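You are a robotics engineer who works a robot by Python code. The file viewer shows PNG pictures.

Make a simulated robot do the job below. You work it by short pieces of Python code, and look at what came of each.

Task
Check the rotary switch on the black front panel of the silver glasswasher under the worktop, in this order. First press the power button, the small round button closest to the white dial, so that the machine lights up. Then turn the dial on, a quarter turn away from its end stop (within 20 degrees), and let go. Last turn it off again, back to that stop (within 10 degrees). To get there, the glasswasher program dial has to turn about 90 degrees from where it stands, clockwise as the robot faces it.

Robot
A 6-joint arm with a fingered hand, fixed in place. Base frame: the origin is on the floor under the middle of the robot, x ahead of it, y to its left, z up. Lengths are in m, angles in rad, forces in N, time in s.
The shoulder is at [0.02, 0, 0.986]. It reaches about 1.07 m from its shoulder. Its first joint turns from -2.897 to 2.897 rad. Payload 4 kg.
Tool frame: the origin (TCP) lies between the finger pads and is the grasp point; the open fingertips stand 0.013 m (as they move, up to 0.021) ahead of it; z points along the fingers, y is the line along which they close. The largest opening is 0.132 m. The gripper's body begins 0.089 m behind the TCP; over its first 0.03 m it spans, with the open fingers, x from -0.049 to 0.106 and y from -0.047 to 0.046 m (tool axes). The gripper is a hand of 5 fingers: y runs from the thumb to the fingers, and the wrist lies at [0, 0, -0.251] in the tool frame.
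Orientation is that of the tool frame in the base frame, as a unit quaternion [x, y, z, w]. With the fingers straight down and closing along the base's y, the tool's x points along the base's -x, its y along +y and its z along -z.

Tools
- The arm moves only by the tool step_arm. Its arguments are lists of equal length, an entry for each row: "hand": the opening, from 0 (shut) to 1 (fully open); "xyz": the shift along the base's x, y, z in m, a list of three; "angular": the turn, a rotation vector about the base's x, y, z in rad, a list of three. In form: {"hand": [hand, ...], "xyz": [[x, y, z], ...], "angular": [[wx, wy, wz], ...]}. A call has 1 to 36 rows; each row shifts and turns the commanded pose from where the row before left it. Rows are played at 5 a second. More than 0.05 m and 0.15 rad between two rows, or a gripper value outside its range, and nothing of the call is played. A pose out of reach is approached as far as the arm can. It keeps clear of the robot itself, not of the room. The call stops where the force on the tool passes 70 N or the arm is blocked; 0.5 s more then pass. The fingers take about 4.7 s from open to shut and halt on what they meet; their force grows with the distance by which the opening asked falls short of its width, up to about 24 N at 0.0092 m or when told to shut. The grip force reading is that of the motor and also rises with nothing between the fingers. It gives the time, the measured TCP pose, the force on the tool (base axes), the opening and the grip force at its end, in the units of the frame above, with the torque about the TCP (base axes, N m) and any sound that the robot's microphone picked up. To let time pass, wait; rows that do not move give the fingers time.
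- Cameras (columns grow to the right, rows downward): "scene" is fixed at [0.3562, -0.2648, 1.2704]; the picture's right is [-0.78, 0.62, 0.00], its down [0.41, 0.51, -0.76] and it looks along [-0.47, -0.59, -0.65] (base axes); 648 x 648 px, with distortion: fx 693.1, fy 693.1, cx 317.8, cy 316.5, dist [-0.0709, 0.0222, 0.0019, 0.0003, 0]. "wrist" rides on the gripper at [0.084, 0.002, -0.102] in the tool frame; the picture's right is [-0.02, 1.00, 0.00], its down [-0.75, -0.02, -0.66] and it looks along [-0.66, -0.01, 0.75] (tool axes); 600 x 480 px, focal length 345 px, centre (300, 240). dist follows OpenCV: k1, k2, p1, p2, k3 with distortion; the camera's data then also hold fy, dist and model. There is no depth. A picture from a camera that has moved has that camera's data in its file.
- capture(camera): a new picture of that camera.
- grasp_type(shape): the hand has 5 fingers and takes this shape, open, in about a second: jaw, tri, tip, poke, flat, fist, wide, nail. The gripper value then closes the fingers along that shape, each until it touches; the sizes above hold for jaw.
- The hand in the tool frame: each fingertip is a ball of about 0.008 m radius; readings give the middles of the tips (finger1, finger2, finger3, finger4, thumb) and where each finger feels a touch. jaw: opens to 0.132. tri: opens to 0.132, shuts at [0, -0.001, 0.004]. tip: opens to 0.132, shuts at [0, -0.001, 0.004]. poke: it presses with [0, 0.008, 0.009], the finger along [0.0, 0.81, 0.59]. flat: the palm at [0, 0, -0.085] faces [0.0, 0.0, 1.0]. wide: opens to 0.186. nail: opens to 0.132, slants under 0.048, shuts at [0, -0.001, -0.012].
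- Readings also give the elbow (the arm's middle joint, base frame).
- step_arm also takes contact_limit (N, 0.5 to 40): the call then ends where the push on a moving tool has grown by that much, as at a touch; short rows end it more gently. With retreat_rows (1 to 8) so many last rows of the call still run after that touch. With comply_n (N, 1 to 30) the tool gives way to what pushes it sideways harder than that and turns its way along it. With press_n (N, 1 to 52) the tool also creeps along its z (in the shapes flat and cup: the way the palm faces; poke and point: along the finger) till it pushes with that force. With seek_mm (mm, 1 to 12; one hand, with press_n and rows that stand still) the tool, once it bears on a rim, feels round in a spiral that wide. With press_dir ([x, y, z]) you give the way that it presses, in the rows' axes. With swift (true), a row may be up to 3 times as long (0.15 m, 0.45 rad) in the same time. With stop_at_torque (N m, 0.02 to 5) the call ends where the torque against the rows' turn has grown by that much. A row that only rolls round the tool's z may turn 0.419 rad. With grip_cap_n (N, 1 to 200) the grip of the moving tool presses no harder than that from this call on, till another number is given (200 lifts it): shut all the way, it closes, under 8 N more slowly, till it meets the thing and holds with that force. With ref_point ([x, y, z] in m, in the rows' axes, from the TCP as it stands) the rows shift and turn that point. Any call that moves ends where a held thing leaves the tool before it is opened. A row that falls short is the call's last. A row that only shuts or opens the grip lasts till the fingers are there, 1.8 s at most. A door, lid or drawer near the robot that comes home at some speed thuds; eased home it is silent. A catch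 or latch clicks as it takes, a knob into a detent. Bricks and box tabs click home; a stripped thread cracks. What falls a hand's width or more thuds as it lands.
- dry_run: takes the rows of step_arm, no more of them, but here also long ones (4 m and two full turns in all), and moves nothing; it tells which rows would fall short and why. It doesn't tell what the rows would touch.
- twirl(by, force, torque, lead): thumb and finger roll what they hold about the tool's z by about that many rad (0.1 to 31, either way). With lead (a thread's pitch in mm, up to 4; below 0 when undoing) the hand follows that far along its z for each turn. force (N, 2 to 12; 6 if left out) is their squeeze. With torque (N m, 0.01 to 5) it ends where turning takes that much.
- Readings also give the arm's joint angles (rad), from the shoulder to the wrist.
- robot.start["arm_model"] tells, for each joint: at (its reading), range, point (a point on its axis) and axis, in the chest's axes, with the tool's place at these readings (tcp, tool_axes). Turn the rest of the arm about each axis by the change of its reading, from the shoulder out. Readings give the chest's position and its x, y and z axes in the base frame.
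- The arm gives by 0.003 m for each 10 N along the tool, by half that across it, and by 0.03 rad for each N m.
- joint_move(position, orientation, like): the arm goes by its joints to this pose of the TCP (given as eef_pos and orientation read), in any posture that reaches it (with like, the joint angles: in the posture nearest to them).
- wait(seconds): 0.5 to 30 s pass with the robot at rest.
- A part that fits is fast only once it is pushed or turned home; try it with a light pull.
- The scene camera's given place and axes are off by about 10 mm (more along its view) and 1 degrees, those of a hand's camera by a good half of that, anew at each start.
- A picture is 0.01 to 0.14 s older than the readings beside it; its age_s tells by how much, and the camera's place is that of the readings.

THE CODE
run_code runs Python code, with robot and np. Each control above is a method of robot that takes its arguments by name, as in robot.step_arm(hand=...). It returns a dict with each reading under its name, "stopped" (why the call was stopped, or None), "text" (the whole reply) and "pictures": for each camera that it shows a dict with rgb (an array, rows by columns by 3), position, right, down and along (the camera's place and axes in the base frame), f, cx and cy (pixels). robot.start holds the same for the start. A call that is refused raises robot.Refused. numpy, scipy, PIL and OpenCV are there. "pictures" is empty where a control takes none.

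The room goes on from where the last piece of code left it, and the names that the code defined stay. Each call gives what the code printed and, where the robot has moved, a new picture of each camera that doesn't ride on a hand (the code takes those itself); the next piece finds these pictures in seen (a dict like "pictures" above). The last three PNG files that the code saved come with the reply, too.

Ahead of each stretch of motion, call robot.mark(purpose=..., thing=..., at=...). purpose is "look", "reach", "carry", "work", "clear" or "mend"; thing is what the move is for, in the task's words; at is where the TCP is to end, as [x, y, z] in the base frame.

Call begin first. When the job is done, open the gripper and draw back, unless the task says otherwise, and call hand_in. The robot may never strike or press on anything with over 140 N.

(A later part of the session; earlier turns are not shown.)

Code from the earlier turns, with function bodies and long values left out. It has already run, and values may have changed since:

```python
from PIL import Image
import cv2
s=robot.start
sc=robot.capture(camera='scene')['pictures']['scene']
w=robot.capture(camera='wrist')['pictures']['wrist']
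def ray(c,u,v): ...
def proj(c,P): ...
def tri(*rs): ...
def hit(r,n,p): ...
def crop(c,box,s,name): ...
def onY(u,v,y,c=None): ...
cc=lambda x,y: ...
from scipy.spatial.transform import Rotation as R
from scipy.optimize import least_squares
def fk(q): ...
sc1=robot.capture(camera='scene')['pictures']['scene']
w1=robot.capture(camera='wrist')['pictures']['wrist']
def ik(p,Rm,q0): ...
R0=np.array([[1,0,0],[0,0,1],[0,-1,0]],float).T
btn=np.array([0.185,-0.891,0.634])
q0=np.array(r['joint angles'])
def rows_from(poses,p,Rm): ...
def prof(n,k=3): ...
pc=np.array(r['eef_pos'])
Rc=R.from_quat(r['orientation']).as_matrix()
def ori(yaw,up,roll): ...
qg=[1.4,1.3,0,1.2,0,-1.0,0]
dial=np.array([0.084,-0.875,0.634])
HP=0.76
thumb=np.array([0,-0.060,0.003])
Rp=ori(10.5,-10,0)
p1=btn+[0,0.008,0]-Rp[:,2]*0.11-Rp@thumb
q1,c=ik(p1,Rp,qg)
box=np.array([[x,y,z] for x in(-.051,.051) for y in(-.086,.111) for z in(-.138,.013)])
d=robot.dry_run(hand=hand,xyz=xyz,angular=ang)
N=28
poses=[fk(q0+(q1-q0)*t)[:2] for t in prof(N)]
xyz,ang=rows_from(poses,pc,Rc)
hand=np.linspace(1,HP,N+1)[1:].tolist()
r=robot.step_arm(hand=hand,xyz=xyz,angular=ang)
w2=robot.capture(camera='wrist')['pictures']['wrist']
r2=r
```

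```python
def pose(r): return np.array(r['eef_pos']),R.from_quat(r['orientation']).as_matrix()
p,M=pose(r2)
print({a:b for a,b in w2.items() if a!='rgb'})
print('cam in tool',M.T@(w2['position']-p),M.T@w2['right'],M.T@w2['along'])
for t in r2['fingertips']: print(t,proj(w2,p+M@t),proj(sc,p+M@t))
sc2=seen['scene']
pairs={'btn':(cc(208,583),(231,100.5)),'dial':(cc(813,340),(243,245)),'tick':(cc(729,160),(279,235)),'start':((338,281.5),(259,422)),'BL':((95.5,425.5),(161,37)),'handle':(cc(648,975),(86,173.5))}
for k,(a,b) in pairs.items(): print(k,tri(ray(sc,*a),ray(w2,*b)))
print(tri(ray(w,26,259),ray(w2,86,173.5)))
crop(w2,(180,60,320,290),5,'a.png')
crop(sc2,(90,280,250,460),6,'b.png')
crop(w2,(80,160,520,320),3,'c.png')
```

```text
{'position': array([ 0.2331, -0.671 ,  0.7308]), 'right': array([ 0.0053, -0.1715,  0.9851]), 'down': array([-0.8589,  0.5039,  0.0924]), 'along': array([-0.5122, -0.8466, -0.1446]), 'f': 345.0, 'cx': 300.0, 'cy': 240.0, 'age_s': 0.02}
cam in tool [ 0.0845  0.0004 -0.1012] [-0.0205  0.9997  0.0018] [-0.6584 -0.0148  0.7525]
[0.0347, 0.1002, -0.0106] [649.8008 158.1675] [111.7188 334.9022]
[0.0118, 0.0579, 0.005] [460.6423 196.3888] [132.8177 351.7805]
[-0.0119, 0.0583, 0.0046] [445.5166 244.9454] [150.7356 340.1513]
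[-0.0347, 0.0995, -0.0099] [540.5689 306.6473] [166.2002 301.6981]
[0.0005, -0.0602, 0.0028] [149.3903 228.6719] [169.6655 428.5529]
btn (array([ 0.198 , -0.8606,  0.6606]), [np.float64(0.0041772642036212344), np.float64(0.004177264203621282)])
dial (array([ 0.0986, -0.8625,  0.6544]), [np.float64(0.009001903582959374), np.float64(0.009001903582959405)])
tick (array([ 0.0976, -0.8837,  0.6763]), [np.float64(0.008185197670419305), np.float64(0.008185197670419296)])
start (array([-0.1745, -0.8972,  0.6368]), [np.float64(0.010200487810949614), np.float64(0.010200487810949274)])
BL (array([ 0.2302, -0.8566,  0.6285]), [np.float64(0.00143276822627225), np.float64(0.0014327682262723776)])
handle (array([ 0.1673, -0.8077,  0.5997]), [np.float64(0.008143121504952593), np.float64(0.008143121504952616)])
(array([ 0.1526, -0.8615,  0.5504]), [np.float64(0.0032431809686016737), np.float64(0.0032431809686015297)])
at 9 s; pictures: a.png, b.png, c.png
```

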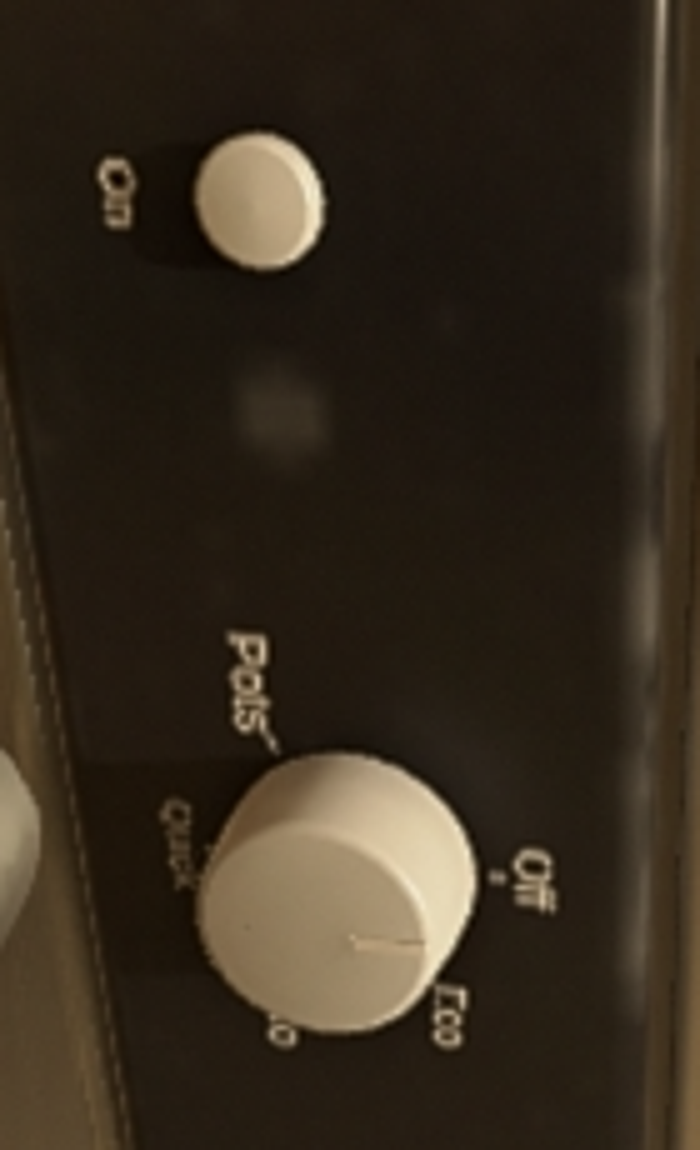

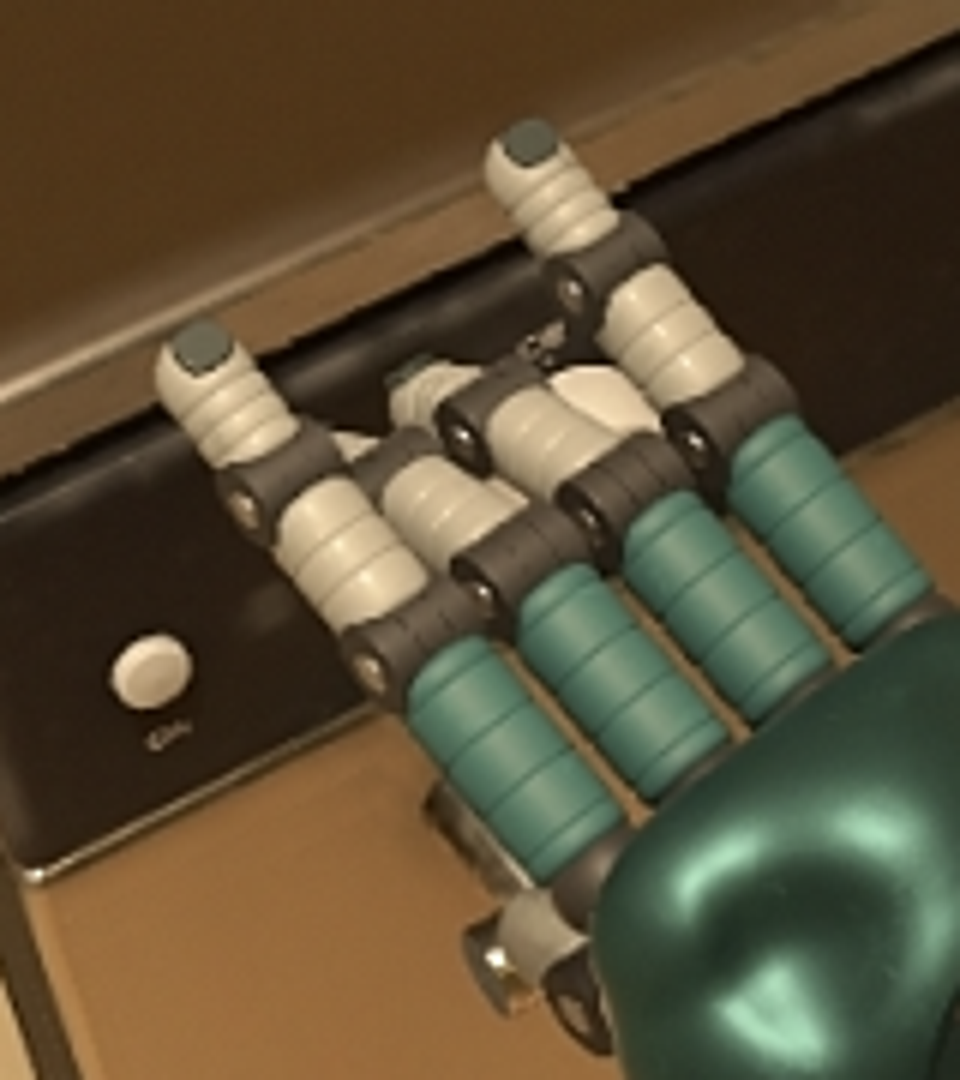

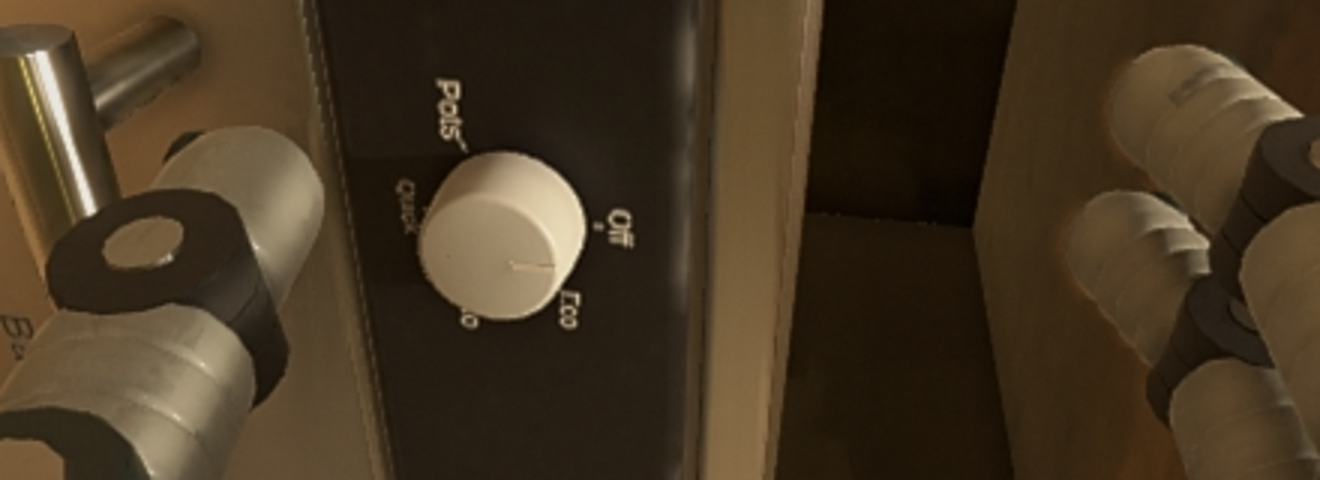

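```python
def grid(c,box,s,name,step=10):
    im=np.array(Image.fromarray(c['rgb']).crop(box).resize(((box[2]-box[0])*s,(box[3]-box[1])*s),Image.BICUBIC)).astype(float)
    im=(255*(im/255)**0.7).astype(np.uint8).copy()
    for x in range(-(-box[0]//step)*step,box[2],step):
        X=int((x-box[0]+.5)*s);cv2.putText(im,str(x),(X-12,12),0,0.38,(0,255,255),1)
        for y in range(-(-box[1]//step)*step,box[3],step):
            Yy=int((y-box[1]+.5)*s);cv2.circle(im,(X,Yy),1,(0,255,255),-1)
    for y in range(-(-box[1]//step)*step,box[3],step):
        cv2.putText(im,str(y),(0,int((y-box[1]+.5)*s)+4),0,0.38,(0,255,255),1)
    if name: Image.fromarray(im).save(name)
    return im
def mosaic(items,name,h=30,s=6,cols=3):
    ims=[grid(c,(int(u)-h,int(v)-h,int(u)+h,int(v)+h),s,None) for c,u,v in items]
    while len(ims)%cols: ims.append(np.zeros_like(ims[0]))
    Image.fromarray(np.vstack([np.hstack(ims[i:i+cols]) for i in range(0,len(ims),cols)])).save(name)
mosaic([(sc,510,358),(sc,617,470),(sc1,565,405),(w,120,225),(w1,148,215),(w1,525,198),(w2,165,222),(w2,475,198),(w2,456,245)],'a.png')
mosaic([(sc,285,300),(w2,265,368),(sc,338,283),(w2,259,422),(sc,170,428),(w2,135,180),(w2,88,178),(w,30,250),(w,128,156)],'b.png')
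mosaic([(sc,76,365),(w2,330,40),(sc,96,425),(w2,161,37),(w,30,315),(sc,155,605)],'c.png')
```

```text
at 9 s; pictures: a.png, b.png, c.png
```

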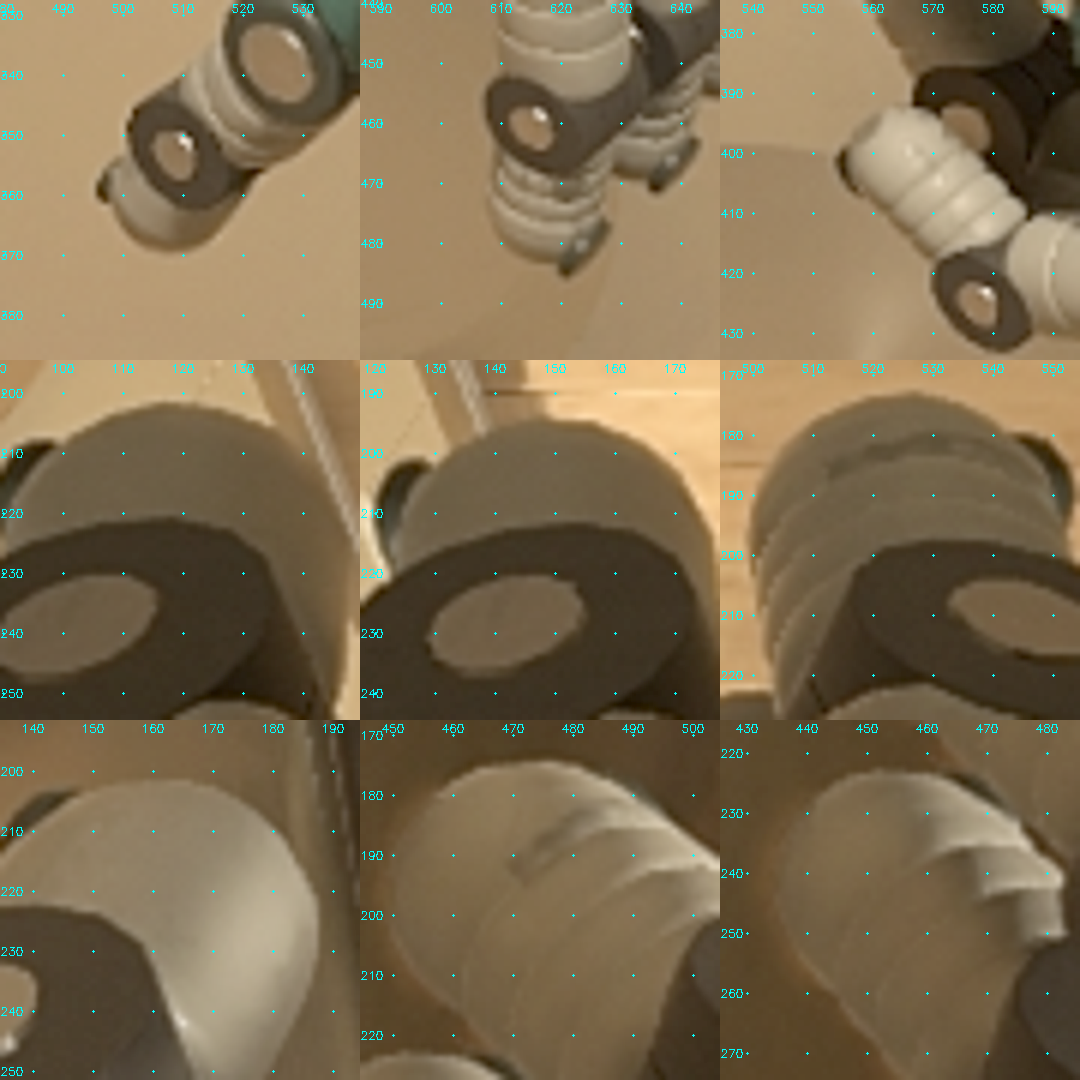

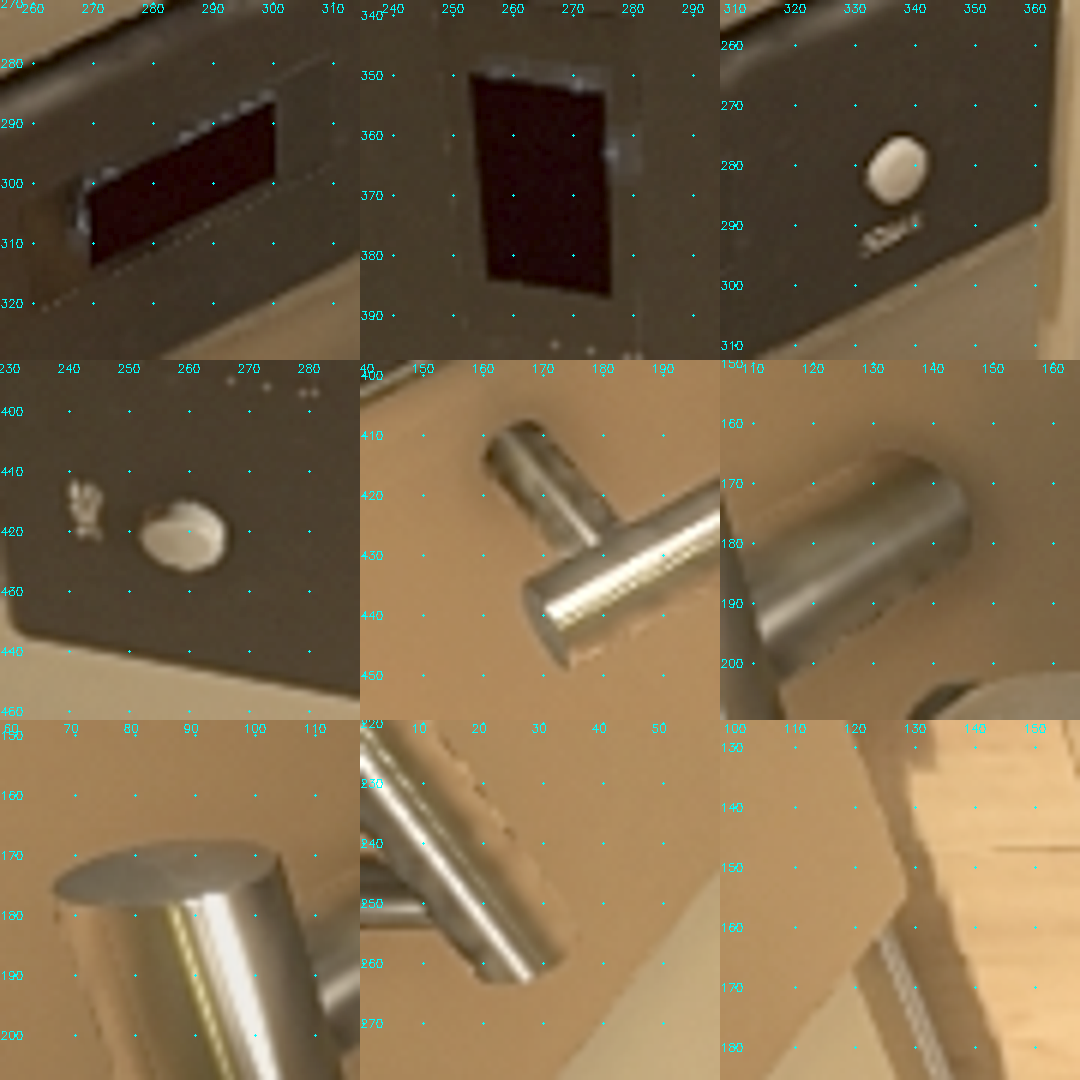

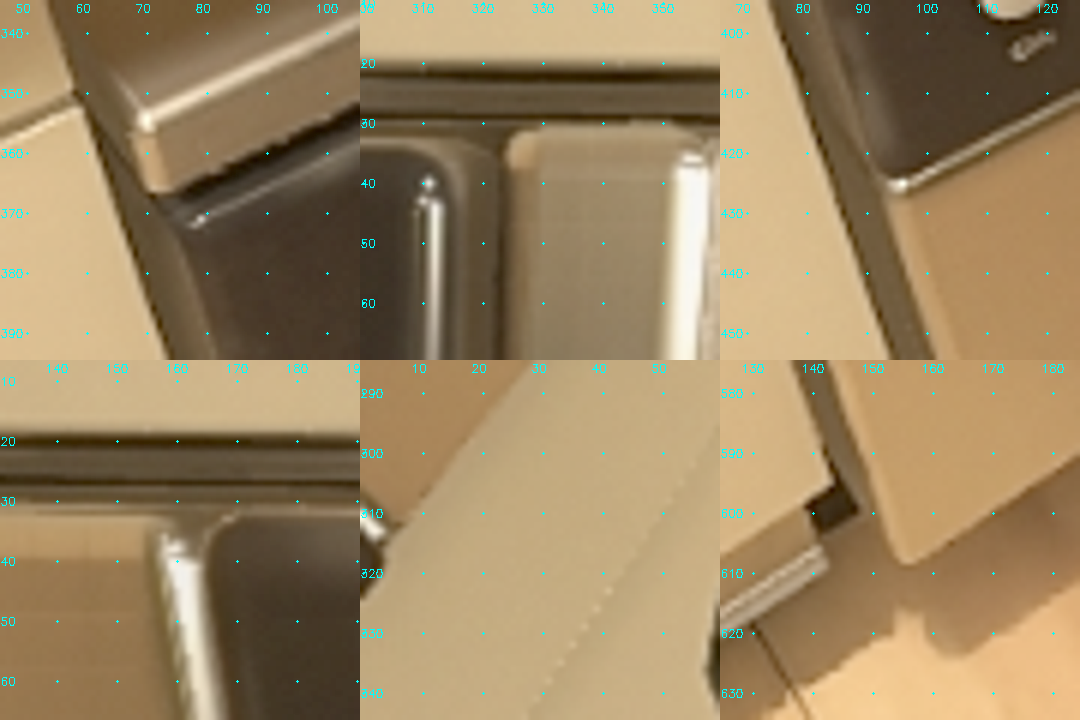

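```python
def camR(c): return np.array([c['right'],c['down'],c['along']]).T
# wrist mount as given (tool frame)
Ms=R.from_quat(s['orientation']).as_matrix()
Cw=R.from_matrix([Ms.T@camR(w),pose(r2)[1].T@camR(w2)]).mean().as_matrix()
tw=np.array([0.084,0.001,-0.101])
def wcam(c,r):
    c=dict(c);M=camR(c)@Cw.T;c['M']=M;c['p']=np.array(r['eef_pos']);c['position']=c['p']+M@tw;return c
def adj(c,e):
    C=camR(c);C2=C@R.from_rotvec(e[3:6]).as_matrix();d=dict(c)
    d['position']=c['position']+C@e[:3];d['right'],d['down'],d['along']=C2.T;return d
cams={'s':sc,'w0':wcam(w,s),'w2':wcam(w2,r2)}
T=lambda k,t:cams[k]['p']+cams[k]['M']@np.array(t)
known=[('s',T('w0',s['fingertips'][4]),(507.5,360),1.5),('s',T('w0',s['fingertips'][3]),(618,474.5),1.5),('s',T('w0',[-0.0352,0.0086,-0.032]),(564,400.5),1.5),
('s',T('w2',r2['fingertips'][0]),(123.2,341.5),1.5),('s',T('w2',r2['fingertips'][3]),(177.8,307.8),1.5),('s',T('w2',r2['fingertips'][2]),(161.2,346.5),1.5),
('w0',T('w0',s['fingertips'][4]),(119,226),4),('w0',T('w0',[-0.0001,-0.0685,0.0066]),(149,218),4),('w0',T('w0',[0.0122,0.0774,0.0052]),(525,195),4),
('w2',T('w2',r2['fingertips'][4]),(162,225),4),('w2',T('w2',r2['fingertips'][1]),(473,196),4),('w2',T('w2',r2['fingertips'][2]),(455,242.5),4),
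('w0',T('w0',[0.0344,0.0095,-0.0324]),(357,204.5),5),('w0',T('w0',[-0.0352,0.0086,-0.032]),(341,353.5),5)]
obs={'btn':{'s':cc(208,583),'w2':(230.3,100.2)},
'dial':{'s':cc(813,340),'w2':(242.3,245.3)},
'tick':{'s':cc(729,160),'w2':(279,235)},
'on':{'s':cc(224,662),'w2':(202.8,98)},
'off':{'s':cc(722,133),'w2':(286.3,235.8)},
'start':{'s':(337.7,281.5),'w2':(258.5,422.3)},
'dTL':{'s':(269,301.7),'w2':(275.3,353)},'dBL':{'s':(269.6,314.4),'w2':(253.3,350.5)},'dTR':{'s':(300.5,286),'w2':(276.3,387)},'dBR':{'s':(300.5,298.5),'w2':(255.7,384)},
'handle':{'s':(170.7,441.7),'w2':(85.5,173),'w0':(26.5,260.5)},
'BL':{'s':(95.5,425.3),'w2':(159.5,37.5),'w0':(3,313)},
'top':{'s':(70,354.5),'w2':(355,36)},
'corner':{'s':(155.5,608.5),'w0':(128.8,154.5)}}
def bundle():
    names=list(obs)
    x0=np.r_[np.zeros(12),np.concatenate([tri(*[ray(cams[k],*uv) for k,uv in obs[n].items()])[0] for n in names])]
    def un(x): return {k:adj(c,x[:6] if k=='s' else x[6:12]) for k,c in cams.items()},dict(zip(names,x[12:].reshape(-1,3)))
    def f(x):
        C,P=un(x);res=[x[:3]/[.008,.008,.015],x[3:6]/.014,x[6:9]/[.005,.005,.007],x[9:12]/.008]
        for k,X,uv,sg in known: res.append((proj(C[k],X)-uv)/sg)
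        for n in names:
            for k,uv in obs[n].items(): res.append((proj(C[k],P[n])-uv)/(0.6 if k=='s' else 1.2)/(2 if n in('BL','top','corner') else 1))
        res.append([(P['btn'][1]-P['start'][1])/.003,(P['on'][1]-P['tick'][1])/.001,(P['off'][1]-P['tick'][1])/.0005,(P['BL'][1]-P['corner'][1])/.003,(P['BL'][0]-P['corner'][0])/.003,(P['dial'][0]-P['tick'][0])/.0007,(P['btn'][2]-P['start'][2])/.002,(P['dTL'][1]-P['tick'][1])/.003])
        res.append(extra(P))
        return np.concatenate(res)
    o=least_squares(f,x0,x_scale=0.01);C,P=un(o.x);sd=np.sqrt(np.diag(np.linalg.inv(o.jac.T@o.jac)))
    print('cost',o.cost,len(o.fun)-len(x0),o.x[:12])
    for i,n in enumerate(names): print(n,P[n],sd[12+3*i:15+3*i])
    print([(k,np.round(proj(C[k],X)-uv,1).tolist()) for k,X,uv,sg in known])
    return C,P,o.x
extra=lambda P:[]
C,P,xs=bundle()
```

```text
cost 7.843862285394052 54 [-0.0066 -0.0034  0.0074  0.0046 -0.0098 -0.0006 -0.0062  0.0007 -0.0005
 -0.0016  0.0079 -0.0055]
btn [ 0.1944 -0.8976  0.6415] [0.0009 0.0025 0.0016]
dial [ 0.095  -0.8801  0.6477] [0.0011 0.0022 0.0015]
tick [ 0.0949 -0.9009  0.6715] [0.0011 0.002  0.0012]
on [ 0.1945 -0.9007  0.6211] [0.0009 0.0021 0.0015]
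off [ 0.0951 -0.9009  0.6775] [0.0012 0.002  0.0012]
start [-0.1638 -0.8989  0.6423] [0.0025 0.0026 0.0019]
dTL [-0.0422 -0.9004  0.665 ] [0.0019 0.0024 0.0017]
dBL [-0.0414 -0.8994  0.643 ] [0.0021 0.0027 0.002 ]
dTR [-0.0976 -0.902   0.6645] [0.0023 0.0028 0.002 ]
dBR [-0.0972 -0.9018  0.6418] [0.0024 0.0029 0.0021]
handle [ 0.1537 -0.8554  0.556 ] [0.0008 0.0028 0.0028]
BL [ 0.2281 -0.9099  0.5917] [0.0012 0.0043 0.0033]
top [ 0.2307 -0.9098  0.7181] [0.0012 0.003  0.0016]
corner [ 0.2293 -0.9102  0.1029] [0.0022 0.0051 0.0093]
[('s', [0.3, -1.0]), ('s', [-1.1, 0.2]), ('s', [0.5, 0.1]), ('s', [-0.1, -0.0]), ('s', [-0.0, 0.0]), ('s', [0.9, 0.1]), ('w0', [0.5, 0.6]), ('w0', [-6.6, 2.6]), ('w0', [0.1, -2.7]), ('w2', [-2.0, 0.2]), ('w2', [-1.0, -1.9]), ('w2', [0.2, 0.2]), ('w0', [4.3, -0.1]), ('w0', [-1.6, 0.6])]
at 9 s; pictures: none, as the robot has not moved
```

```python
from scipy.spatial.transform import Slerp
def line(pa,Ma,pb,Mb,n,k=2):
    sl=Slerp([0,1],R.from_matrix([Ma,Mb]))
    return [(pa+(pb-pa)*t,sl(min(t,1)).as_matrix()) for t in prof(n,k)]
btn=P['btn'].copy();thumb=np.array([0.0002,-0.0602,0.003])
Rb=ori(11,-3,0)
p2=btn+[0,0.008+0.02,0]-Rb@thumb
pc,Rc=np.array(r['eef_pos']),cams['w2']['M']
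poses=line(pc,Rc,p2,Rb,7)
q=np.array(r['joint angles'])
for a,b in poses: q,c=ik(a,b,q);print(a,q,round(c,6))
xyz,ang=rows_from(poses,pc,Rc)
robot.mark(purpose='reach',thing='power button',at=p2.tolist())
r=robot.step_arm(hand=[HP]*len(xyz),xyz=xyz,angular=ang);print(r['text'])
w3=robot.capture(camera='wrist')['pictures']['wrist'];r3=r
cams['w3']=wcam(w3,r3);c3=adj(cams['w3'],xs[6:12])
for n in P: print(n,proj(c3,P[n]))
Image.fromarray(w3['rgb']).resize((1200,960),Image.BICUBIC).save('w3.png')
mosaic([(w3,*proj(c3,P[n])) for n in('btn','dial','tick','on','dTL','start')],'a.png')
```

```text
[ 0.1699 -0.7901  0.7122] [ 1.3805  1.2418  0.      1.6948  0.0168 -1.2024  0.0214] 0.0
[ 0.1734 -0.8015  0.7107] [ 1.3784  1.2611  0.      1.6484  0.019  -1.1912  0.0227] 0.0
[ 0.1786 -0.8186  0.7084] [ 1.3757  1.2915  0.      1.576   0.0211 -1.1729  0.0235] 0.0
[ 0.1838 -0.8356  0.7062] [ 1.3732  1.3237  0.      1.4998  0.0221 -1.1527  0.0231] 0.0
[ 0.189  -0.8527  0.704 ] [ 1.3711  1.358   0.      1.4189  0.0222 -1.1299  0.0218] 0.0
[ 0.1925 -0.8641  0.7025] [ 1.3697  1.3823  0.      1.362   0.0219 -1.1132  0.0205] 0.0
[ 0.1942 -0.8698  0.7018] [ 1.3691  1.3949  0.      1.3325  0.0216 -1.1042  0.0197] 0.0
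time_s: 10.6
eef_pos: [0.1941, -0.8685, 0.7023]
orientation: [0.722, 0.07, 0.063, 0.685]
ft_force: [-0.4, 0.7, -0.3]
ft_torque: [0.01, -0.02, 0.04]
finger_gap: 0.1003
finger_force: 0.0
shape: tip
fingertips: [[0.0348, 0.1028, -0.0131], [0.0118, 0.0579, 0.005], [-0.0119, 0.0583, 0.0046], [-0.0349, 0.0992, -0.0091], [0.0005, -0.0602, 0.0028]]
joint angles: [1.363, 1.391, 0.0, 1.339, 0.044, -1.108, 0.037]
elbow: [0.1145, -0.4448, 1.0293]
joints allow a turn about the tool's z of: [2.967, -2.967]
chest position: [0.0007, -0.0005, 0.9859]
chest axes: [[1.0, 0.0, 0.0], [0.0, 1.0, 0.0], [0.0, 0.0, 1.0]]
btn [184.2816 194.8513]
dial [214.1327 371.0876]
tick [261.639  344.5017]
on [143.8088 191.0222]
off [271.2662 344.6996]
start [246.1206 529.4673]
dTL [262.6023 463.8699]
dBL [235.4517 463.2544]
dTR [265.5525 494.8233]
dBR [240.4892 493.254 ]
handle [-30.4758 317.9121]
BL [ 71.6668 111.8037]
top [355.5173 109.    ]
corner [-865.0031   97.6682]
at 11 s; pictures: scene, w3.png, a.png
```

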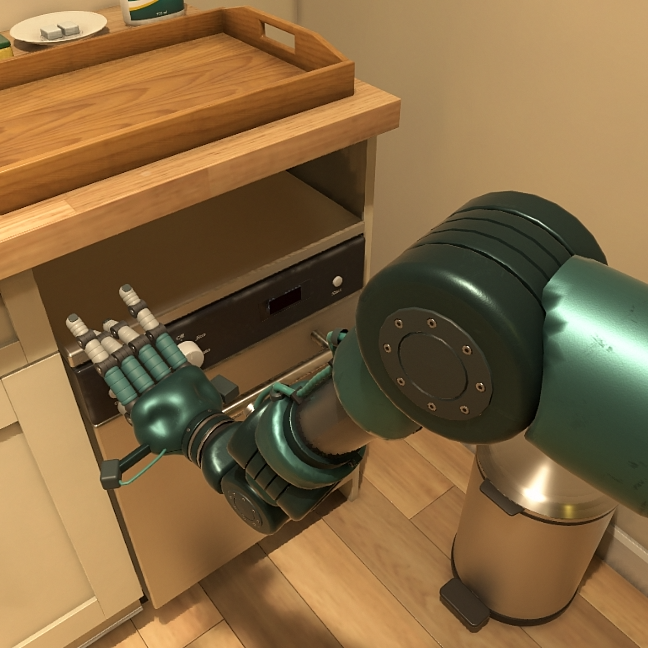

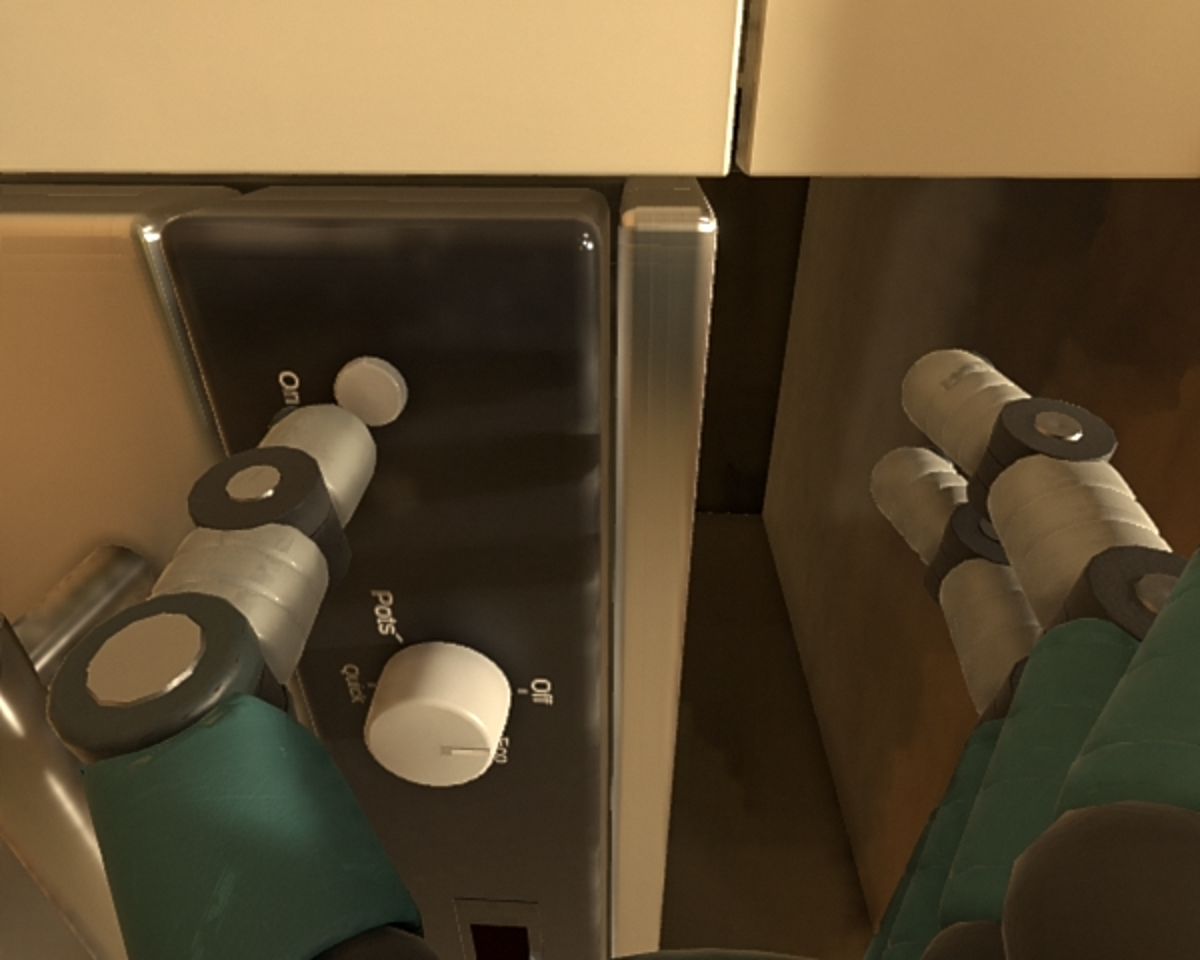

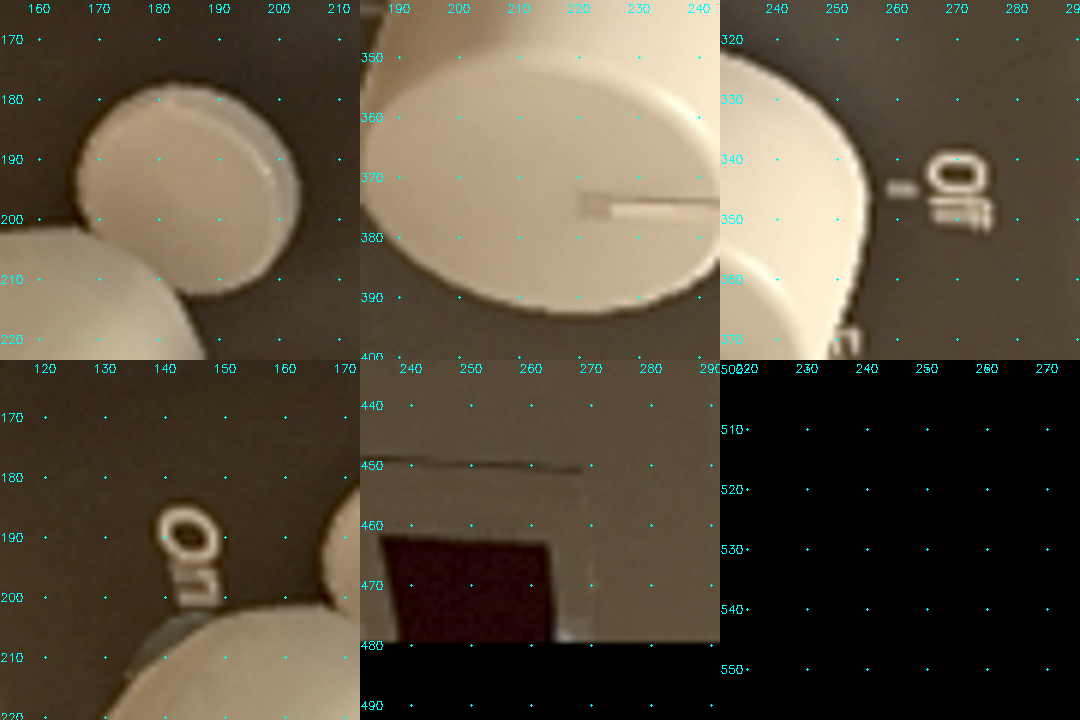

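```python
for n,uv in {'btn':(183.3,196.5),'dial':(215,371.5),'tick':(260.8,344.8),'off':(270.3,345.3),'on':(144.3,193),'dTL':(262.8,463.3),'dBL':(235,462),'BL':(75,116.5),'top':(353,112.5)}.items(): obs[n]['w3']=uv
C,P,xs=bundle()
btn=P['btn'].copy()
th=T('w3',r['fingertips'][4]);print('thumb',th)
d=btn+[0,0.008,0]-th;print(d)
a=d+[0,0.003,0]
xyz=[(a/4).tolist()]*4+[[0,-0.0015,0]]*10+[[-0.001,0.006,0],[-0.002,0.012,0],[-0.002,0.010,0]]
robot.mark(purpose='work',thing='power button',at=(np.array(r['eef_pos'])+d+[0,-0.004,0]).tolist())
r=robot.step_arm(hand=[HP]*len(xyz),xyz=xyz,angular=[[0,0,0]]*len(xyz),contact_limit=8,retreat_rows=3);print(r['text'])
w4=robot.capture(camera='wrist')['pictures']['wrist'];r4=r
Image.fromarray(w4['rgb']).resize((1200,960),Image.BICUBIC).save('w4.png')
```

```text
cost 10.590659926280464 72 [-0.0082 -0.0031  0.0075  0.0051 -0.0074 -0.0006 -0.0061  0.0001 -0.0002
 -0.0056  0.0081 -0.0055]
btn [ 0.1938 -0.8972  0.6415] [0.0009 0.0018 0.001 ]
dial [ 0.0945 -0.8799  0.648 ] [0.001  0.0013 0.0009]
tick [ 0.0944 -0.9008  0.6714] [0.001  0.0012 0.0008]
on [ 0.1938 -0.9004  0.6215] [0.0008 0.0014 0.001 ]
off [ 0.0944 -0.9008  0.6773] [0.001  0.0012 0.0008]
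start [-0.1645 -0.8983  0.6425] [0.0023 0.002  0.0016]
dTL [-0.0429 -0.9003  0.6651] [0.0016 0.0015 0.0012]
dBL [-0.0425 -0.8998  0.6425] [0.0017 0.0016 0.0013]
dTR [-0.0981 -0.9013  0.6648] [0.0022 0.0024 0.0019]
dBR [-0.0977 -0.9012  0.6421] [0.0023 0.0025 0.002 ]
handle [ 0.1537 -0.8541  0.5575] [0.0008 0.0024 0.0024]
BL [ 0.2271 -0.907   0.5946] [0.0009 0.0034 0.0025]
top [ 0.2297 -0.9101  0.7176] [0.0009 0.0023 0.0009]
corner [ 0.2284 -0.907   0.1087] [0.0021 0.0042 0.0083]
[('s', [0.2, -1.0]), ('s', [-1.0, 0.1]), ('s', [0.6, 0.1]), ('s', [-0.3, 0.0]), ('s', [-0.2, 0.1]), ('s', [0.7, 0.1]), ('w0', [-0.1, 0.8]), ('w0', [-7.1, 2.8]), ('w0', [0.4, -2.5]), ('w2', [-2.6, 0.4]), ('w2', [-0.9, -1.7]), ('w2', [0.2, 0.3]), ('w0', [4.1, 0.9]), ('w0', [-1.9, 0.9])]
thumb [ 0.1942 -0.8681  0.642 ]
[-0.0005 -0.0211 -0.0005]
time_s: 14.4
eef_pos: [0.1873, -0.8651, 0.7007]
orientation: [0.723, 0.069, 0.064, 0.684]
ft_force: [0.3, -0.6, 0.5]
ft_torque: [0.01, -0.01, 0.01]
finger_gap: 0.1006
finger_force: 0.0
shape: tip
fingertips: [[0.0348, 0.1028, -0.0131], [0.0118, 0.0579, 0.005], [-0.0119, 0.0583, 0.0046], [-0.0349, 0.0992, -0.0091], [0.0005, -0.0602, 0.0028]]
joint angles: [1.377, 1.389, 0.0, 1.354, 0.012, -1.117, 0.007]
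elbow: [0.1033, -0.448, 1.0276]
joints allow a turn about the tool's z of: [2.967, -2.967]
a touch in row 12; it went on from row 15
chest position: [0.0007, -0.0005, 0.9859]
chest axes: [[1.0, 0.0, 0.0], [0.0, 1.0, 0.0], [0.0, 0.0, 1.0]]
heard: click
at 14 s; pictures: scene, w4.png
```

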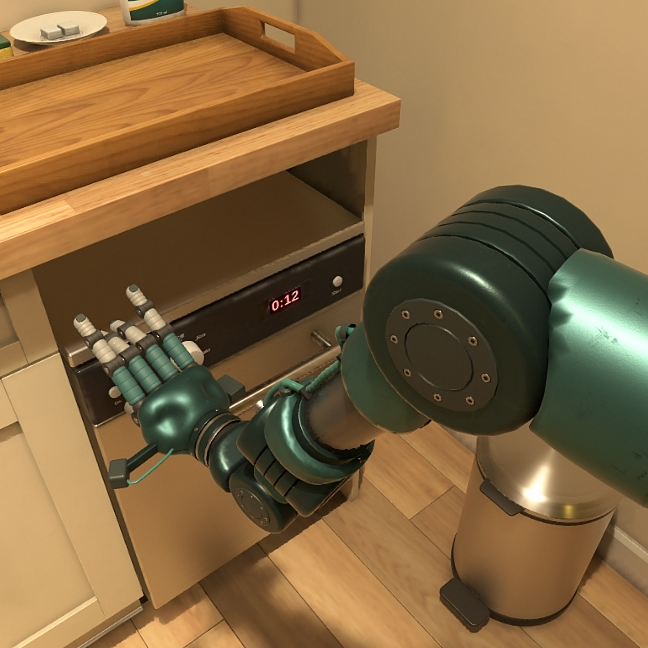

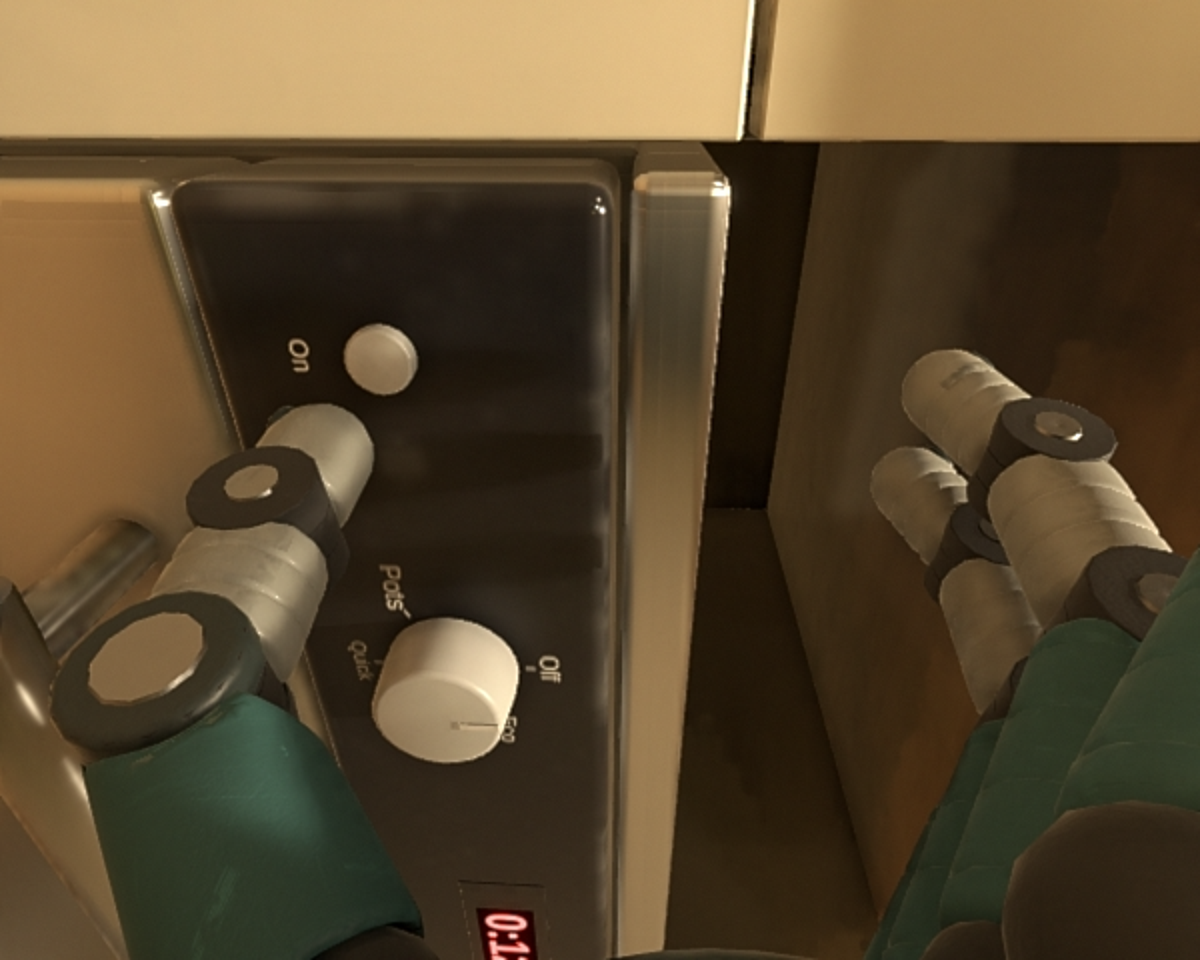

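```python
cams['w4']=wcam(w4,r4);c4=adj(cams['w4'],xs[6:12])
def tool_hit(c,uv,x):
    M,p=c['M'],c['p'];return M.T@(hit(ray(c,*uv),M[:,0],p+M[:,0]*x)-p)
for uv in[(125,241),(73,328),(93,250),(25,350)]: print('gap .1',uv,tool_hit(c4,uv,0.010))
for uv in[(102,238),(104,314),(70,248),(58,330)]: print('gap .132',uv,tool_hit(C['w0'],uv,0.010))
print('handle',hit(ray(C['w2'],67,175.5),[1,0,0],P['handle']),hit(ray(C['w2'],104,171),[1,0,0],P['handle']))
def rect(c,y,cx=None,cz=None,h=0.045,n=900):
    cx=P['dial'][0] if cx is None else cx;cz=P['dial'][2] if cz is None else cz
    g=(np.arange(n)+.5)/n*2*h-h
    X,Z=np.meshgrid(cx-g,cz-g);D=np.stack([X,np.full_like(X,y),Z],-1).reshape(-1,3)-c['position']
    pc_=D@camR(c);K=np.array([[c['f'],0,c['cx']],[0,c.get('fy',c['f']),c['cy']],[0,0,1]])
    uv=cv2.projectPoints(pc_,np.zeros(3),np.zeros(3),K,np.array(c.get('dist',np.zeros(5)),float))[0].reshape(n,n,2).astype(np.float32)
    im=cv2.remap(c['rgb'],uv[...,0],uv[...,1],cv2.INTER_CUBIC)
    for a in range(0,360,10):
        for rr in ((0.018,0.024,0.027) if a%90==0 else (0.018,)):
            cv2.circle(im,(int(n/2+np.sin(np.radians(a))*rr/h*n/2),int(n/2-np.cos(np.radians(a))*rr/h*n/2)),2,(0,200,255),-1)
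    cv2.circle(im,(n//2,n//2),2,(255,0,0),-1)
    return im
Image.fromarray(np.vstack([np.hstack([rect(c,y,n=560) for y in(-0.880,-0.9008)]) for c in(C['w2'],c4)])).save('a.png')
```

```text
gap .1 (125, 241) [ 0.01   -0.0628 -0.0169]
gap .1 (73, 328) [ 0.01   -0.0635 -0.0502]
gap .1 (93, 250) [ 0.01   -0.0714 -0.0211]
gap .1 (25, 350) [ 0.01   -0.0721 -0.0563]
gap .132 (102, 238) [ 0.01   -0.071  -0.0153]
gap .132 (104, 314) [ 0.01   -0.0574 -0.0459]
gap .132 (70, 248) [ 0.01   -0.0793 -0.02  ]
gap .132 (58, 330) [ 0.01   -0.067  -0.0508]
handle [ 0.1537 -0.8484  0.5487] [ 0.1537 -0.8603  0.5657]
at 14 s; pictures: a.png
```

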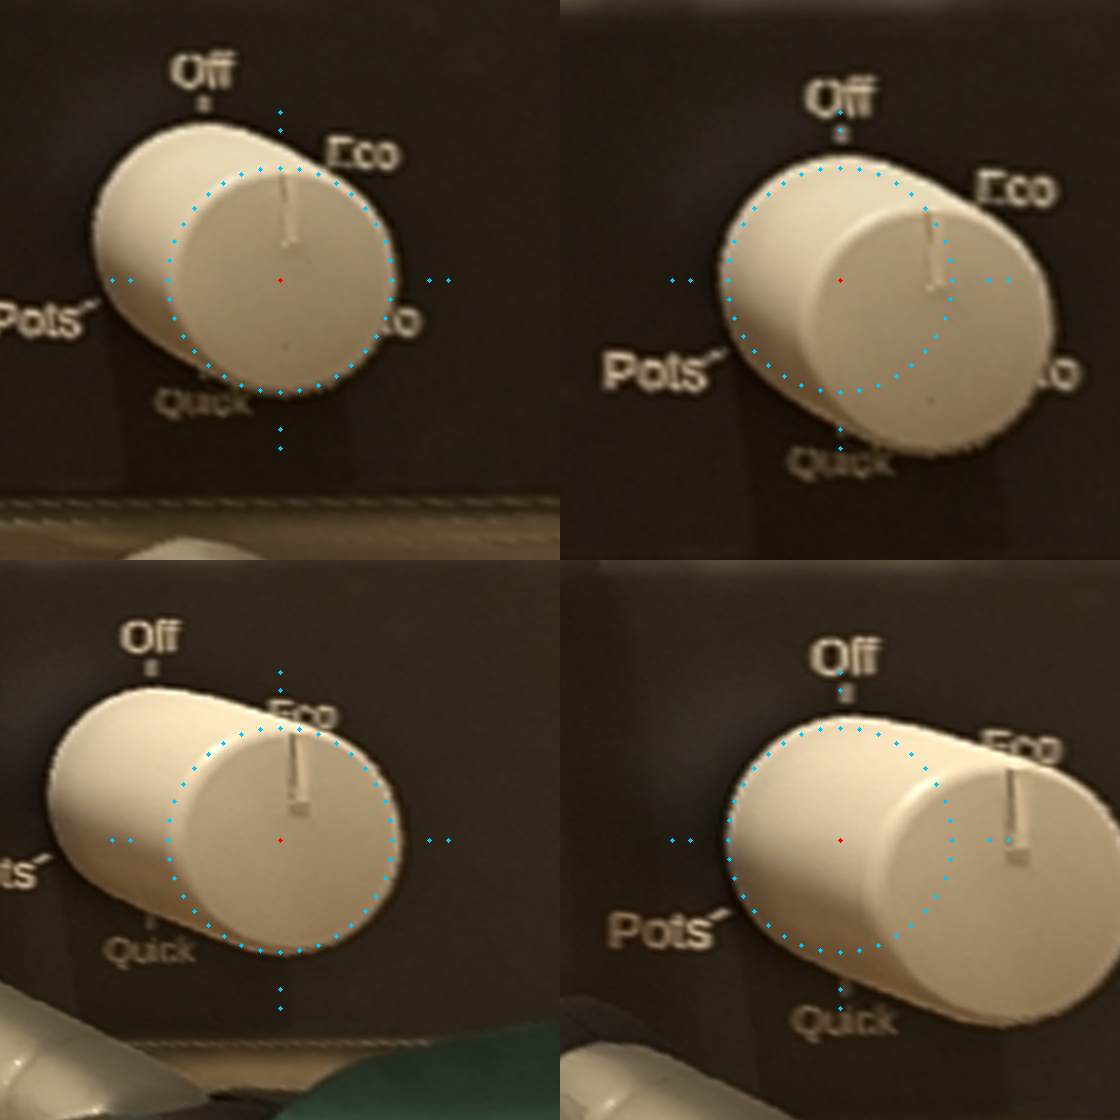

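```python
from scipy.interpolate import PchipInterpolator
G=np.array([0.094,-0.8848,0.6475]);HO=0.45
pc,Rc=cams['w4']['p'],cams['w4']['M']
ts=[0,0.3,0.62,0.78,1]
way=np.array([pc,[0.150,-0.857,0.682],[0.100,-0.857,0.651],[0.094,-0.866,0.6475],G])
sp=PchipInterpolator(ts,way)
sl=Slerp([0,0.62,1],R.from_matrix([Rc,ori(2.5,-1,0),ori(0,0,0)]))
tt=np.minimum(prof(13,1),1)
poses=[(sp(t),sl(t).as_matrix()) for t in tt]
hand=[float(HP+(HO-HP)*min(1,t/0.6)) for t in tt]
q=np.array(r['joint angles'])
for (a,b),h in zip(poses,hand): q,c=ik(a,b,q);print(a,q,round(c,6),round(h,2))
xyz,ang=rows_from(poses,pc,Rc)
d=robot.dry_run(hand=hand,xyz=xyz,angular=ang);print(d['text'])
if 'every row is in reach' in d['text']:
    robot.mark(purpose='reach',thing='white program dial',at=G.tolist())
    r=robot.step_arm(hand=hand,xyz=xyz,angular=ang);print(r['text'])
    w5=robot.capture(camera='wrist')['pictures']['wrist'];r5=r
    cams['w5']=wcam(w5,r5);c5=adj(cams['w5'],xs[6:12])
    Image.fromarray(w5['rgb']).resize((1200,960),Image.BICUBIC).save('w5.png')
    Image.fromarray(np.hstack([rect(c5,y,n=560) for y in(-0.880,-0.9008)])).save('a.png')
```

```text
[ 0.1827 -0.8634  0.6987] [ 1.3785  1.3906  0.      1.3631  0.0316 -1.1287  0.0265] 0.0 0.74
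[ 0.1728 -0.8603  0.694 ] [ 1.3786  1.3982  0.      1.3715  0.0803 -1.149   0.0722] 0.0 0.7
[ 0.1623 -0.858   0.6886] [ 1.3801  1.4089  0.      1.3745  0.1296 -1.1661  0.1189] 0.0 0.65
[ 0.1511 -0.857   0.6826] [ 1.3833  1.4229  0.      1.37    0.1763 -1.1784  0.1634] 0.0 0.61
[ 0.1377 -0.857   0.6748] [ 1.3925  1.4416  0.      1.3583  0.2089 -1.1886  0.1949] 0.0 0.57
[ 0.122 -0.857  0.665] [ 1.4071  1.4643  0.      1.3425  0.2285 -1.1996  0.2143] 0.0 0.52
[ 0.108  -0.857   0.6561] [ 1.4178  1.4865  0.      1.3249  0.2587 -1.2071  0.2437] 0.0 0.48
[ 0.0997 -0.857   0.6508] [ 1.4153  1.5036  0.      1.3087  0.3211 -1.2072  0.3032] 0.0 0.45
[ 0.0955 -0.8607  0.6484] [ 1.4173  1.5157  0.      1.2853  0.3349 -1.1978  0.3148] 0.0 0.45
[ 0.094  -0.8668  0.6475] [ 1.4154  1.5276  0.      1.2533  0.3506 -1.1789  0.327 ] 0.0 0.45
[ 0.094  -0.8732  0.6475] [ 1.4107  1.5389  0.      1.2199  0.3697 -1.1571  0.3416] 0.0 0.45
[ 0.094  -0.8807  0.6475] [ 1.4075  1.5518  0.      1.1806  0.3806 -1.1318  0.3477] 0.0 0.45
[ 0.094  -0.8848  0.6475] [ 1.4063  1.5588  0.      1.1587  0.3836 -1.1179  0.348 ] 0.0 0.45
every row is in reach
fingertips at the last pose, as now bent (base frame): [[0.129, -0.871, 0.75], [0.106, -0.889, 0.705], [0.082, -0.889, 0.705], [0.059, -0.875, 0.746], [0.094, -0.888, 0.587]]
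time_s: 17.4
eef_pos: [0.0952, -0.8839, 0.6467]
orientation: [0.706, 0.001, 0.001, 0.708]
ft_force: [0.9, 0.7, 0.4]
ft_torque: [-0.02, 0.03, -0.01]
finger_gap: 0.0589
finger_force: 0.0
shape: tip
fingertips: [[0.0349, 0.1001, -0.0098], [0.0132, 0.0366, 0.0049], [-0.0116, 0.0376, 0.0048], [-0.0356, 0.1023, -0.0105], [0.0008, -0.0401, 0.0027]]
joint angles: [1.405, 1.56, 0.0, 1.157, 0.386, -1.122, 0.347]
elbow: [0.0972, -0.4493, 0.95]
joints allow a turn about the tool's z of: [2.618, -3.316]
chest position: [0.0007, -0.0005, 0.9859]
chest axes: [[1.0, 0.0, 0.0], [0.0, 1.0, 0.0], [0.0, 0.0, 1.0]]
at 17 s; pictures: scene, w5.png, a.png
```

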